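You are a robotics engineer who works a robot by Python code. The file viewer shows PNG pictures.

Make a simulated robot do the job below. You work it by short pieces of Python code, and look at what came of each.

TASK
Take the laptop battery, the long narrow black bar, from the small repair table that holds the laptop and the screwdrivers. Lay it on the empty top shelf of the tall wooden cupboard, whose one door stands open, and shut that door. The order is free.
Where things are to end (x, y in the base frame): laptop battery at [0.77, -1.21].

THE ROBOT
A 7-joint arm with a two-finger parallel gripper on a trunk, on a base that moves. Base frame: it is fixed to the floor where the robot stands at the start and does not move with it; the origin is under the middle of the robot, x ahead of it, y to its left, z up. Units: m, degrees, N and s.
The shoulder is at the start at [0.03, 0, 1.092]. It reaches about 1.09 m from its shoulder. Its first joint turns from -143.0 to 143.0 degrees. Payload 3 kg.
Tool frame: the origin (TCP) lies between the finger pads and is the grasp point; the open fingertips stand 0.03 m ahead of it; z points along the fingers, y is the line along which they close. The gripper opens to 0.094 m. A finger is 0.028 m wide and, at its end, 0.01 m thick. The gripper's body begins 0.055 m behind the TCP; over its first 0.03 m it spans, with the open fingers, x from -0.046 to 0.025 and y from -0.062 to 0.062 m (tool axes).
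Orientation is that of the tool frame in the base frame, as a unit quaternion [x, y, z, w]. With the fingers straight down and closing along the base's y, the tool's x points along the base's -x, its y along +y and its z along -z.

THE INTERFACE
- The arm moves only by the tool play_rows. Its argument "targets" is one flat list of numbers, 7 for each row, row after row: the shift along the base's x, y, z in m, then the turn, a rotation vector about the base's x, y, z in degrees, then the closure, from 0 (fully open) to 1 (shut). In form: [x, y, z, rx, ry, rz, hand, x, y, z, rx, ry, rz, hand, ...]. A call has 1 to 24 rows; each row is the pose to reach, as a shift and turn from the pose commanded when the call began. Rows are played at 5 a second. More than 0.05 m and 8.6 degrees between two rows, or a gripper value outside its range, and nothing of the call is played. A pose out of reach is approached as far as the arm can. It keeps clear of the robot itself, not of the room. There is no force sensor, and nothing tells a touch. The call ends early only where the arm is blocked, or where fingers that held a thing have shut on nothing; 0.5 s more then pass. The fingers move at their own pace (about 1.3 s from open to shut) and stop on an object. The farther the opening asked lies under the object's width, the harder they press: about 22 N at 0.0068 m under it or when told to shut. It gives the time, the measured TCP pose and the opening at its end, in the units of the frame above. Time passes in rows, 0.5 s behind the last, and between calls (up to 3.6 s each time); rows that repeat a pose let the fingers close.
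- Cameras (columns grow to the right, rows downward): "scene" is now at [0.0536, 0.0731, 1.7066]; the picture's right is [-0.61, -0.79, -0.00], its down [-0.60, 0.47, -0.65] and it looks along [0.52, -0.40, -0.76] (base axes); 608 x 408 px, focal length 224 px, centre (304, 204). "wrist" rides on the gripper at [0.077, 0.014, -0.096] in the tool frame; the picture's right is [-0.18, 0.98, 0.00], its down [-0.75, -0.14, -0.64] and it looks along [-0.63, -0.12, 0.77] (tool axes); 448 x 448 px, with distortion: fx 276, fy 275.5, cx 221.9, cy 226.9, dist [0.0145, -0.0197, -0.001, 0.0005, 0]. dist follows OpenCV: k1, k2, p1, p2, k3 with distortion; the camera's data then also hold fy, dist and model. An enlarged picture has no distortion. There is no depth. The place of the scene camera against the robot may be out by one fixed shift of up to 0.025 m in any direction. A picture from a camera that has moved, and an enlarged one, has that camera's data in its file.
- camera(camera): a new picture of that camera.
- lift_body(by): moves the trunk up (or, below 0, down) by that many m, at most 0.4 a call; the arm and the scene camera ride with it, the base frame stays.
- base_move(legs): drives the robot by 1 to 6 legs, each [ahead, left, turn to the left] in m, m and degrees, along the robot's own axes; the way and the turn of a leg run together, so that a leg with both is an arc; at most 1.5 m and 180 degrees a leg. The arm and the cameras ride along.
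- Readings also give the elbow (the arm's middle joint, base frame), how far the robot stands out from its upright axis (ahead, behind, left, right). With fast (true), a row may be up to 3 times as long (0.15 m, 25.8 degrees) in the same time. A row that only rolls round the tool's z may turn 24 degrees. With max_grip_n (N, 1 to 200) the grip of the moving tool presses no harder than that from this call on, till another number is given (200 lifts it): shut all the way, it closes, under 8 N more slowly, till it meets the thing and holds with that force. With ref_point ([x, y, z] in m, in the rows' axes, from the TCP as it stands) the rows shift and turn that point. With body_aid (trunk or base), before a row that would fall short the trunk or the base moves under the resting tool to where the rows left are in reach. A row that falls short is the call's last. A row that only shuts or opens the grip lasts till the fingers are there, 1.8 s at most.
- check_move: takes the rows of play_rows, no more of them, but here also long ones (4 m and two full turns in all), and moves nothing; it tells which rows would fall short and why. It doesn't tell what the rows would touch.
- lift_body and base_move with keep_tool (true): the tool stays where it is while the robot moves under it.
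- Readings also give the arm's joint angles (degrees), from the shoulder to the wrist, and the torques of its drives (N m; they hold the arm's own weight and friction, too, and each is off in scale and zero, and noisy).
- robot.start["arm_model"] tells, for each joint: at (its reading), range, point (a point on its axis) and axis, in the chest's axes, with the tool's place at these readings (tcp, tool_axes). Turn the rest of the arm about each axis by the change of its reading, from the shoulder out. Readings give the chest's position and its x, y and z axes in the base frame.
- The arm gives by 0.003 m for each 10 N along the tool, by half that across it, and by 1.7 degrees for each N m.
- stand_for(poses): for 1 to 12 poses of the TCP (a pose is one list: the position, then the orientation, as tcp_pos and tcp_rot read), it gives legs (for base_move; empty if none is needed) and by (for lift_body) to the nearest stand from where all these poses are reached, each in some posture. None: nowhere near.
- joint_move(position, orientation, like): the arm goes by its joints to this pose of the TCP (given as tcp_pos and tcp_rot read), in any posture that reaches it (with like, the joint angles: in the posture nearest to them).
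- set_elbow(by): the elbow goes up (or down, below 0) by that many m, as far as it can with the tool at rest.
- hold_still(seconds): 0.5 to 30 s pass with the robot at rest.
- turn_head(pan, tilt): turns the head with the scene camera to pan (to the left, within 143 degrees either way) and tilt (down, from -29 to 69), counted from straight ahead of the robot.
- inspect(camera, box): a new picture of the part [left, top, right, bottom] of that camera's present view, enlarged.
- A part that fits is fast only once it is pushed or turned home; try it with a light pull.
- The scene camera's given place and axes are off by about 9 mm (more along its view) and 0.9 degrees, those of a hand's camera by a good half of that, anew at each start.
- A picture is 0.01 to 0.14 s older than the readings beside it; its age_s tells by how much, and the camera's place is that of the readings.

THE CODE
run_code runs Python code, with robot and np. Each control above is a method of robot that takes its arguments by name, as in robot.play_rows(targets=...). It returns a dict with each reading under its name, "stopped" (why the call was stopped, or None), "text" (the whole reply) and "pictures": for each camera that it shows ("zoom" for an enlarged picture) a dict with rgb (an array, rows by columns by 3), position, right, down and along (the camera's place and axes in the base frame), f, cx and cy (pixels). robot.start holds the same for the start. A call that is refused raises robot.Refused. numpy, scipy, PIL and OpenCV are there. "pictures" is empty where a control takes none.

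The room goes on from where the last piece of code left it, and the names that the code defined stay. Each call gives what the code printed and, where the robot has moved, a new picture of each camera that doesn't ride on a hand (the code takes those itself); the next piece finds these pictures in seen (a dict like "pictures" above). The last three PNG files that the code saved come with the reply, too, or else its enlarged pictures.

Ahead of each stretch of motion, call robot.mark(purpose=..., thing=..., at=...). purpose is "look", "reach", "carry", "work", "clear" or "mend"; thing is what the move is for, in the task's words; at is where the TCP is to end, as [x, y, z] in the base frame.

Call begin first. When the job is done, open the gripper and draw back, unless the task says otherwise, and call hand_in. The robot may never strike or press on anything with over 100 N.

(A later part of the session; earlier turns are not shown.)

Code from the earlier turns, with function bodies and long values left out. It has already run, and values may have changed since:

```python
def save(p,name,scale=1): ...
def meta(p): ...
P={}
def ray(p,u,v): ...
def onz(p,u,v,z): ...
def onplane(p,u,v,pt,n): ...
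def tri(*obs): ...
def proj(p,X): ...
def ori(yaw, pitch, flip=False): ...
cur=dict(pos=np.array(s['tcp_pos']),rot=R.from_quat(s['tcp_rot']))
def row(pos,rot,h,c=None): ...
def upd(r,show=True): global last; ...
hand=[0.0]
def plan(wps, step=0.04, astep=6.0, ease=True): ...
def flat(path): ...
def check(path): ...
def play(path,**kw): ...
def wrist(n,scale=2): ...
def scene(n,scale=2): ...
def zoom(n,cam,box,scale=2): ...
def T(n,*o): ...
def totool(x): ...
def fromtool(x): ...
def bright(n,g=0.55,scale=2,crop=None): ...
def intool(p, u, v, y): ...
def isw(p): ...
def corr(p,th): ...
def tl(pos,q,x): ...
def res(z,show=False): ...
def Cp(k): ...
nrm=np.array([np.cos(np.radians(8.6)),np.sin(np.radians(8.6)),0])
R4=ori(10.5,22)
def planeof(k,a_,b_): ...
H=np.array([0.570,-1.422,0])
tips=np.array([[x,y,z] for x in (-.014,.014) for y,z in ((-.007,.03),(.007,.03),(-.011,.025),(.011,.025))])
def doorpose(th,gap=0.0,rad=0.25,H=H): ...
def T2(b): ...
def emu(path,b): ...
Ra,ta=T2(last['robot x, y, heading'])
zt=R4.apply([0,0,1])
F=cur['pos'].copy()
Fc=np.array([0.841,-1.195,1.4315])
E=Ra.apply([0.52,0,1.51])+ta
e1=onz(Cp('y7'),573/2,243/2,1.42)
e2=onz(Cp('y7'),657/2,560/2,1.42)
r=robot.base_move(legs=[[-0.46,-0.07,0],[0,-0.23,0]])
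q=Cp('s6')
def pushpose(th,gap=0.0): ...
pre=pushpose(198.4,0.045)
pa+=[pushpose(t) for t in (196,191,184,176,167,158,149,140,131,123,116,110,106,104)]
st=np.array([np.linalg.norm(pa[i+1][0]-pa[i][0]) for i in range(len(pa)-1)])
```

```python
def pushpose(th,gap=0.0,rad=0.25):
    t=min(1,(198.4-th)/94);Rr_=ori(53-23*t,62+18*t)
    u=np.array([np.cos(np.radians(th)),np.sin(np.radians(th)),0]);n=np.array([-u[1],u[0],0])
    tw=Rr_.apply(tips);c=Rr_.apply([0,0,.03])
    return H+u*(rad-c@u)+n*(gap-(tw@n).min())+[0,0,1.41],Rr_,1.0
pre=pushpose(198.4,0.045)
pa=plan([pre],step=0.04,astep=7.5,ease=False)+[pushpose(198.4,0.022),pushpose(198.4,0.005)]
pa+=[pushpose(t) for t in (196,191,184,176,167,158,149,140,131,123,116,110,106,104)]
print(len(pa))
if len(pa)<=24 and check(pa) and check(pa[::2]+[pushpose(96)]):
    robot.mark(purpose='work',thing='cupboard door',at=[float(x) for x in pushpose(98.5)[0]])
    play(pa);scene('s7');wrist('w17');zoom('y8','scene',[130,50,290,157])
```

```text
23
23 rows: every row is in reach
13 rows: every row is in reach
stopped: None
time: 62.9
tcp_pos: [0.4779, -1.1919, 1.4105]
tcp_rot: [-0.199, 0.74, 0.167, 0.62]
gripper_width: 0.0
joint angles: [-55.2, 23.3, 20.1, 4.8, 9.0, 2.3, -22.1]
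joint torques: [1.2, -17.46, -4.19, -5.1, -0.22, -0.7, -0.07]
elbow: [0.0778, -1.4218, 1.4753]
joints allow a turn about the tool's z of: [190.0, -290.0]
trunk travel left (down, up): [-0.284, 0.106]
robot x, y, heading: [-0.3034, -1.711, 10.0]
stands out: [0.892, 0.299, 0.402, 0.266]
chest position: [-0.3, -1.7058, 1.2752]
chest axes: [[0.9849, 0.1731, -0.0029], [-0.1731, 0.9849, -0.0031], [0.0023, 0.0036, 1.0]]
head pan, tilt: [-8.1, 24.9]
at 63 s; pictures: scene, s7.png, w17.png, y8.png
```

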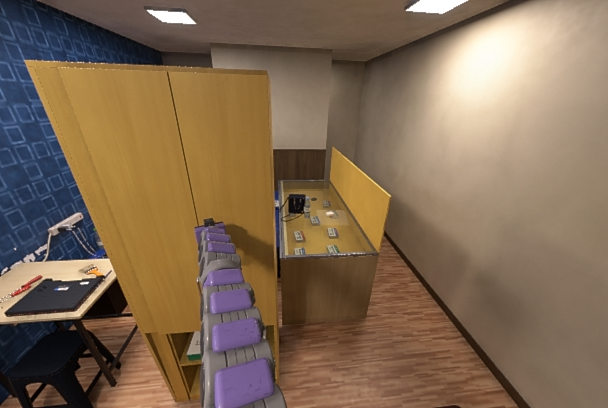

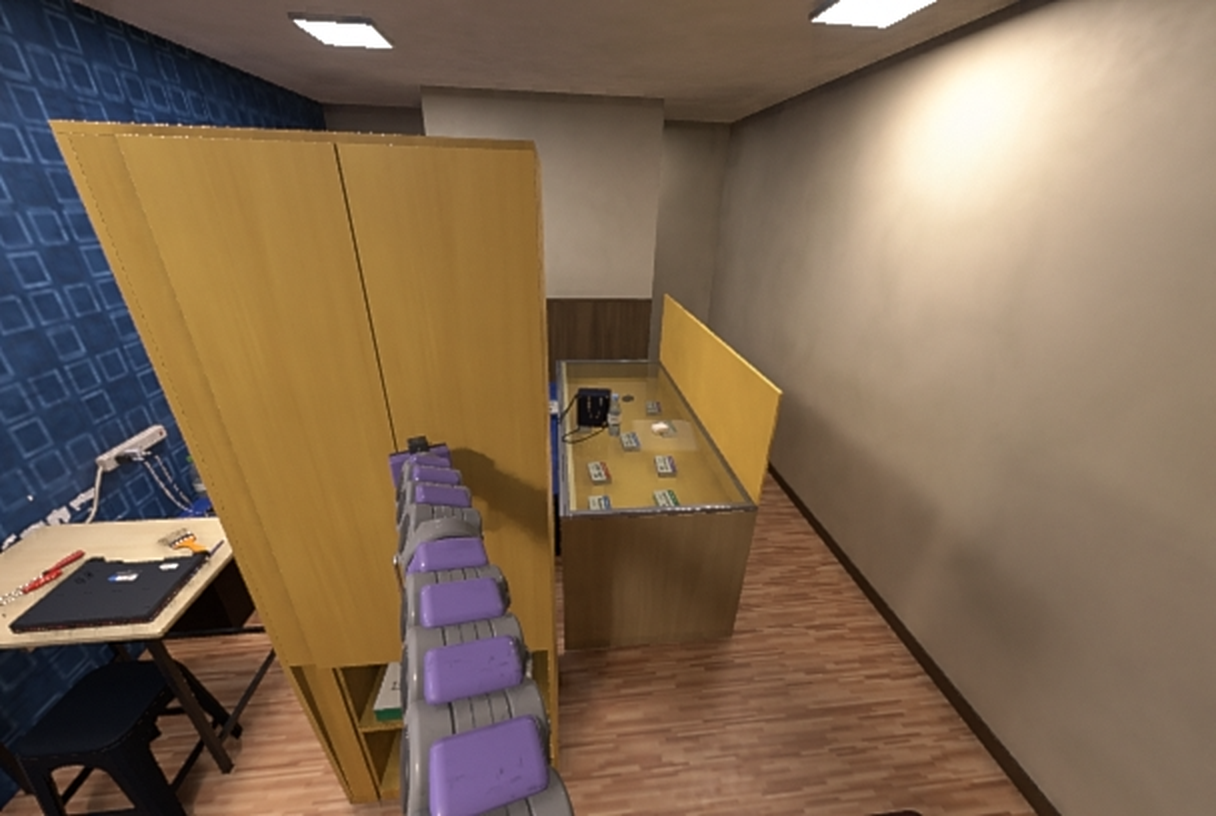

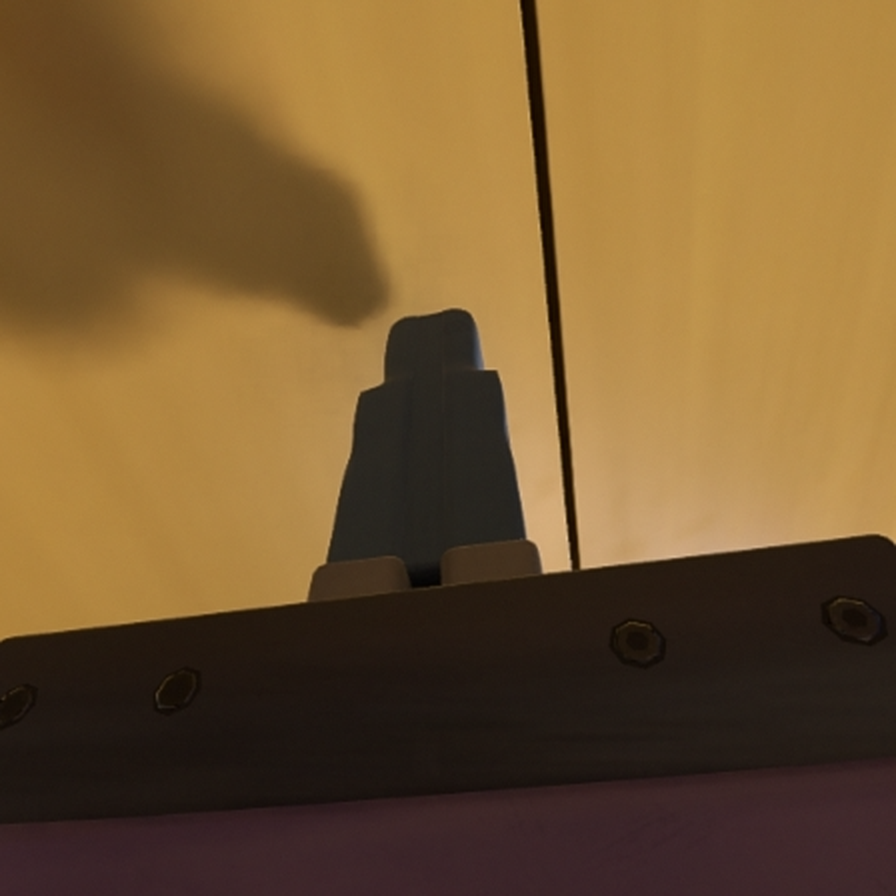

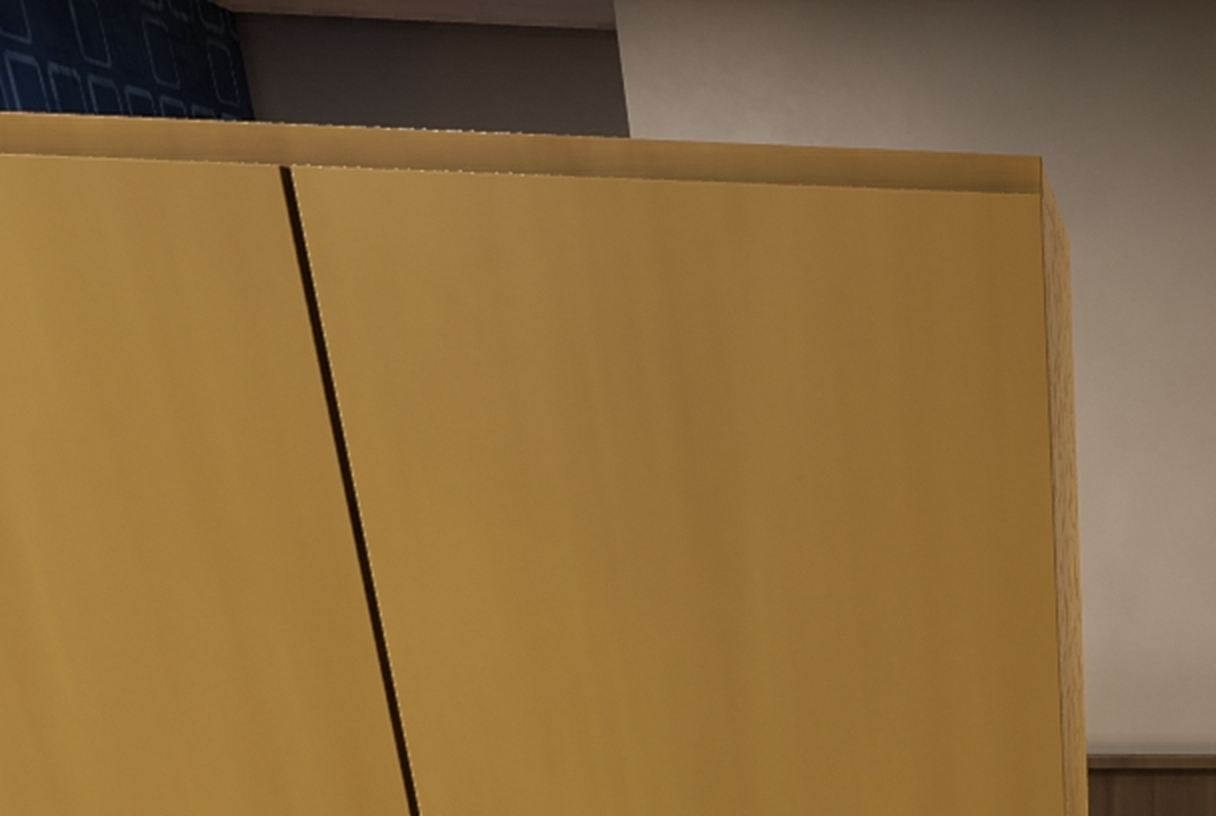

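```python
zoom('y9','scene',[148,58,188,85],2)
zoom('w18','wrist',[230,100,320,290],2)
pl=np.array([0.5255,-1.1218,1.4])
def seam(k,v):
    g=np.array(P[k]['rgb']).astype(float)[v-1:v+2,:,0].mean(0);i=int(np.argmin(g[:]if k!='w18' else np.where(np.arange(len(g))>150,g,999)))
    thr=(g[i]+np.median(g[max(0,i-40):i+40]))/2;l=i;r_=i
    while g[l]<thr:l-=1
    while g[r_]<thr:r_+=1
    l=l+(g[l]-thr)/(g[l]-g[l+1]);r_=r_-(g[r_]-thr)/(g[r_]-g[r_-1])
    q=Cp(k);a_=onplane(q,l,v,pl,nrm);b_=onplane(q,r_,v,pl,nrm);d=a_-q['position']
    print(k,a_,'gap mm',round(1000*np.linalg.norm((a_-b_)[:2]),2),'view angle',round(np.degrees(np.arctan2(d[1],d[0]))-8.6,1))
seam('y9',300);seam('y8',200);seam('w18',40);seam('w18',100)
print(onplane(Cp('y8'),1041/2,195/2,pl,nrm))
```

```text
y9 [ 0.5258 -1.1241  1.901 ] gap mm 4.22 view angle 21.8
y8 [ 0.5258 -1.1237  1.8321] gap mm 4.1 view angle 21.8
w18 [ 0.5265 -1.1283  1.3844] gap mm 4.3 view angle 27.9
w18 [ 0.5265 -1.1283  1.3994] gap mm 4.22 view angle 27.9
[ 0.5709 -1.4222  1.9177]
at 63 s; pictures: y9.png, w18.png
```

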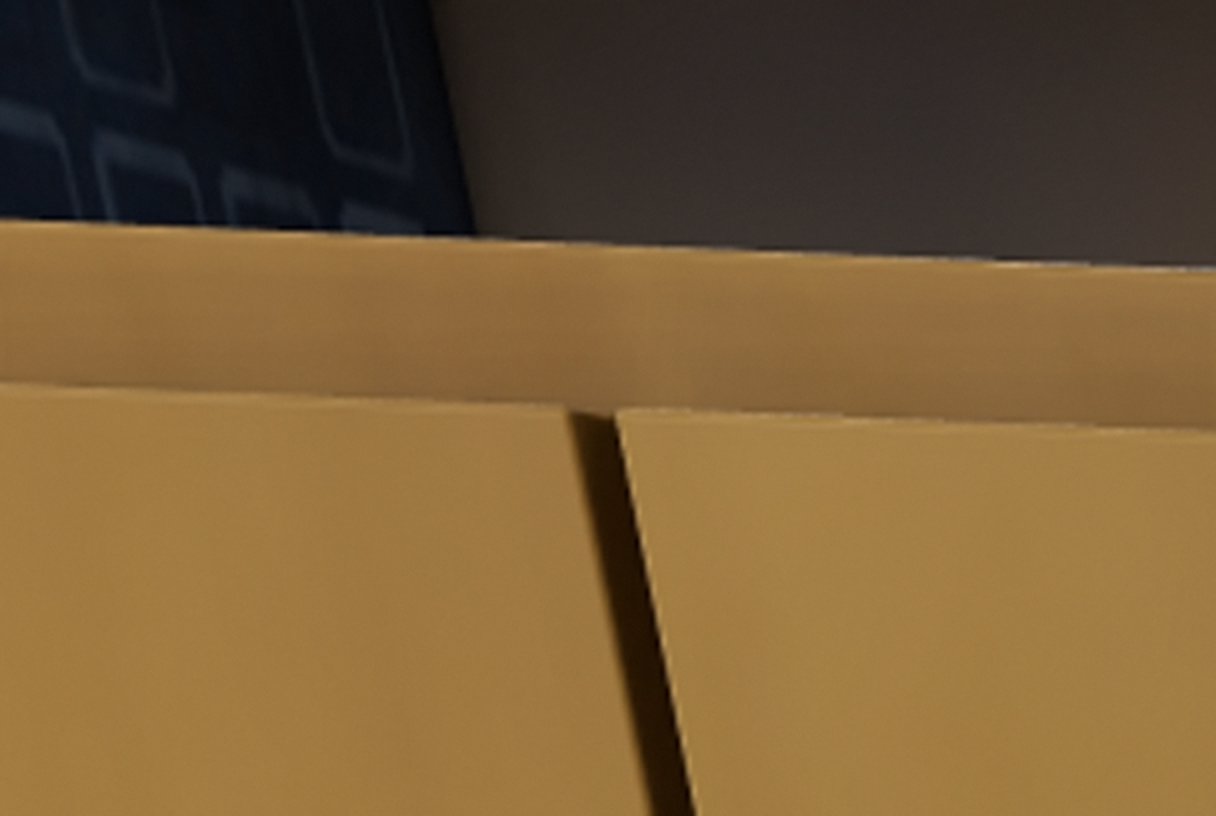

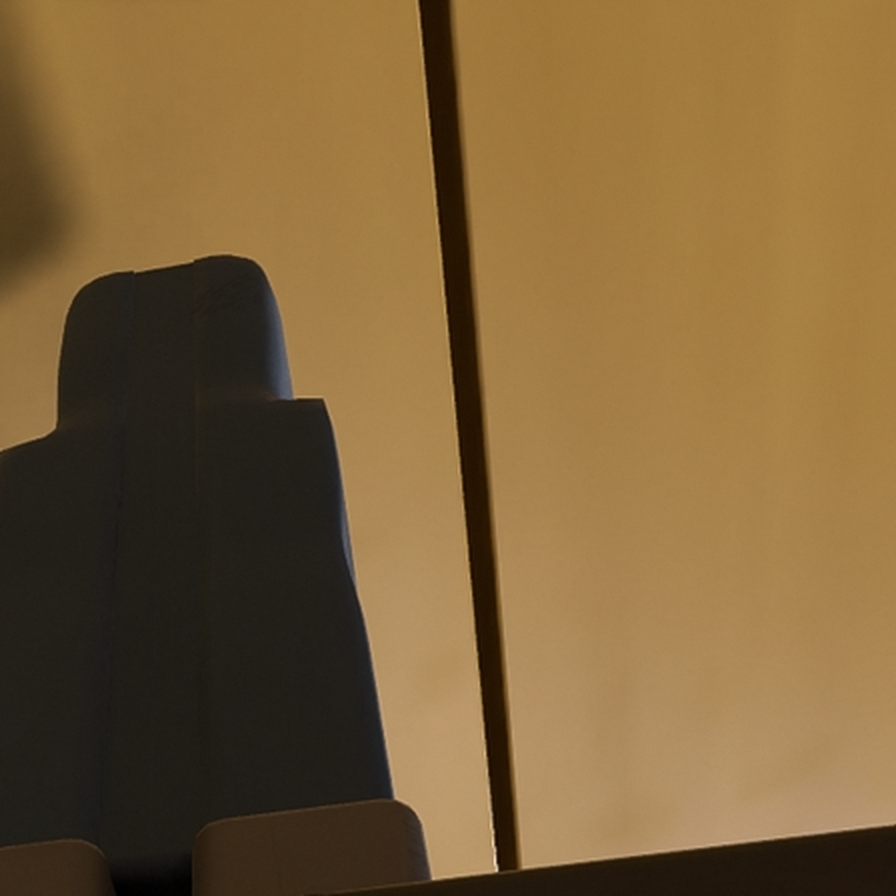

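```python
E=np.array([0.30,-1.42,1.41])
pa=plan([([0.42,-1.235,1.41],ori(29,76),0.8),(E,ori(24,55),0.0)],step=0.04)
if check(pa):
    robot.mark(purpose='clear',thing='cupboard door',at=[float(x) for x in E])
    play(pa)
    zoom('y10','scene',[130,255,290,362]);zoom('y11','scene',[0,245,125,330]);bright('y11',0.7)
```

```text
9 rows: every row is in reach
stopped: None
time: 67.5
tcp_pos: [0.3018, -1.4223, 1.4099]
tcp_rot: [-0.183, 0.867, 0.094, 0.454]
gripper_width: 0.0943
joint angles: [-38.4, 3.6, 26.5, 25.4, -109.0, 11.6, 68.9]
joint torques: [1.13, -12.11, -7.15, -1.66, -1.19, -0.36, 0.0]
elbow: [-0.0024, -1.6731, 1.626]
joints allow a turn about the tool's z of: [110.0, -250.0]
trunk travel left (down, up): [-0.284, 0.106]
robot x, y, heading: [-0.3035, -1.711, 10.0]
stands out: [0.691, 0.3, 0.27, 0.266]
chest position: [-0.2999, -1.7086, 1.2759]
chest axes: [[0.9849, 0.1732, -0.002], [-0.1732, 0.9849, -0.0007], [0.0019, 0.0011, 1.0]]
head pan, tilt: [-8.1, 24.9]
at 67 s; pictures: scene, y10.png, y11.png
```

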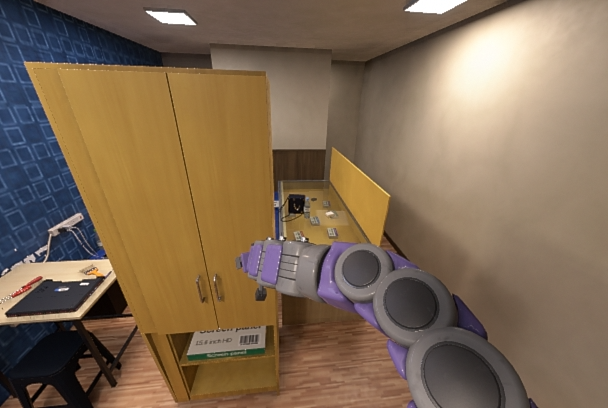

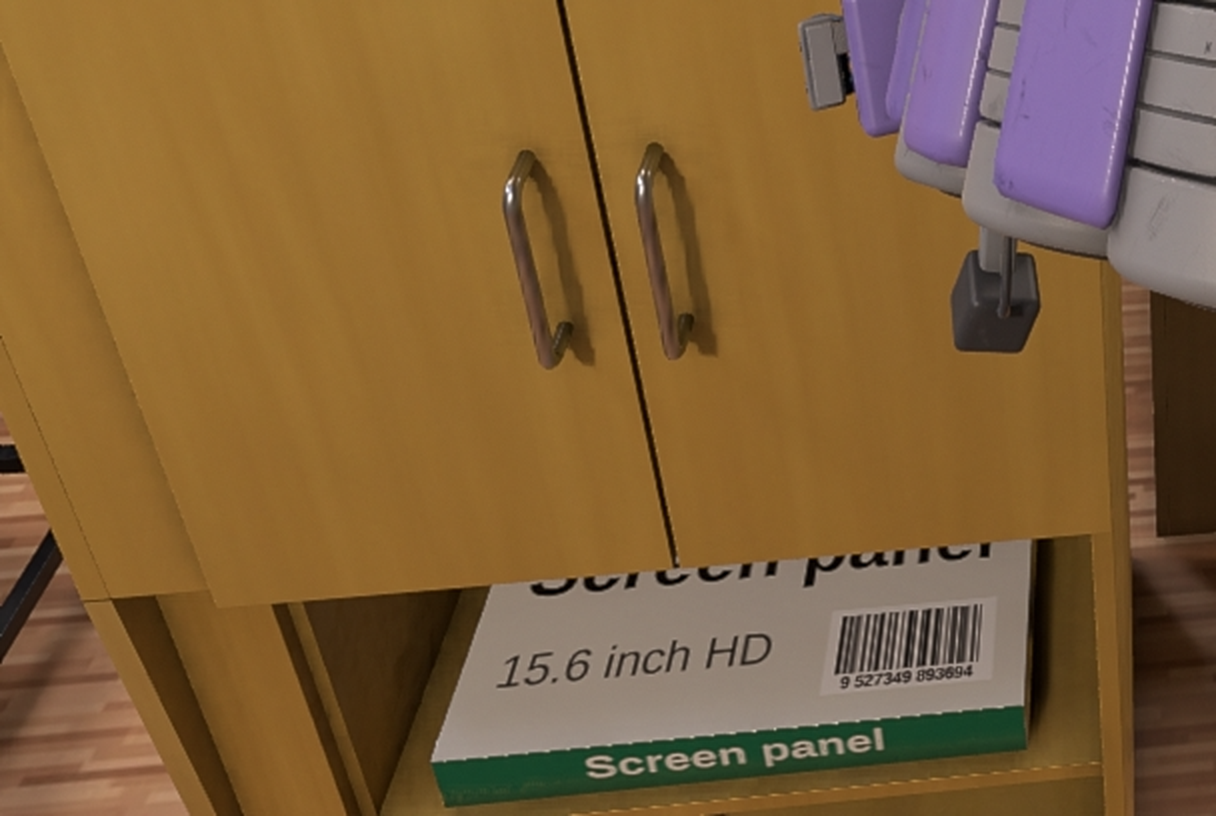

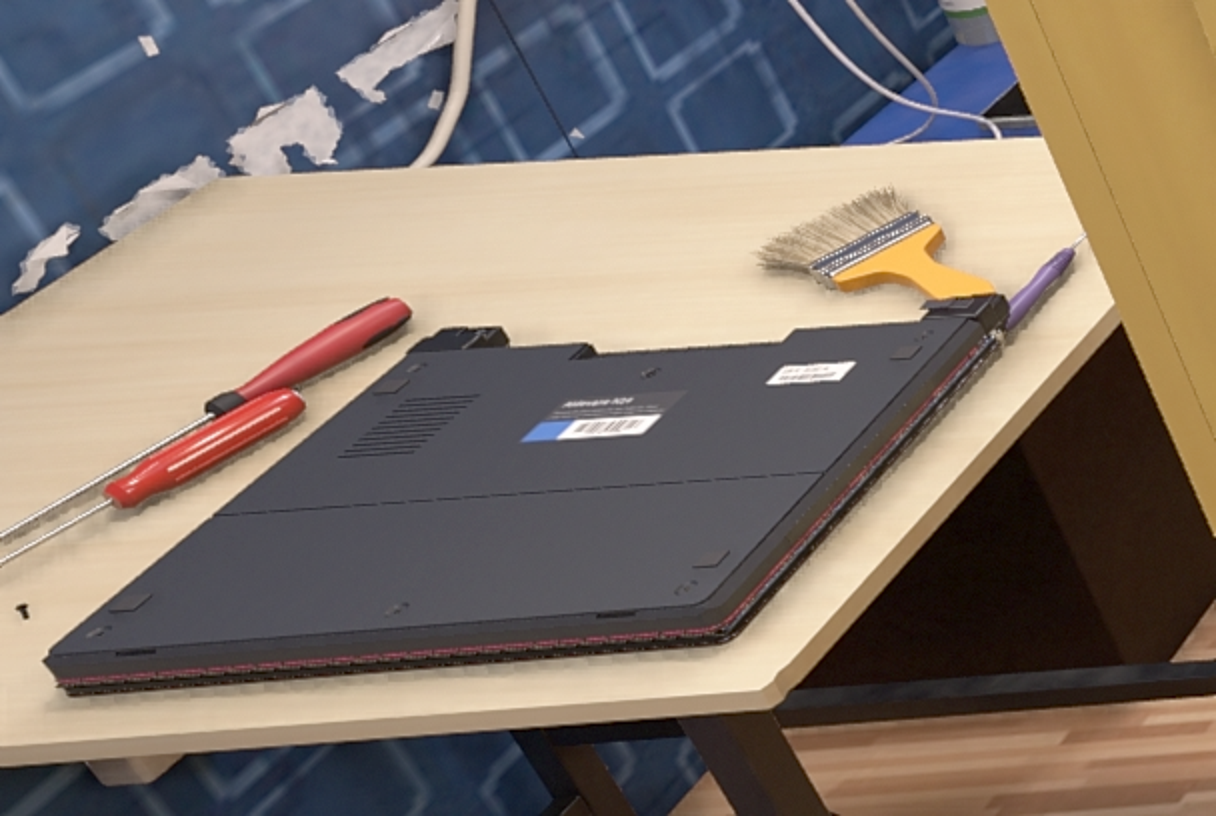

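Request:
hand_in()

```text
Handed in.
```

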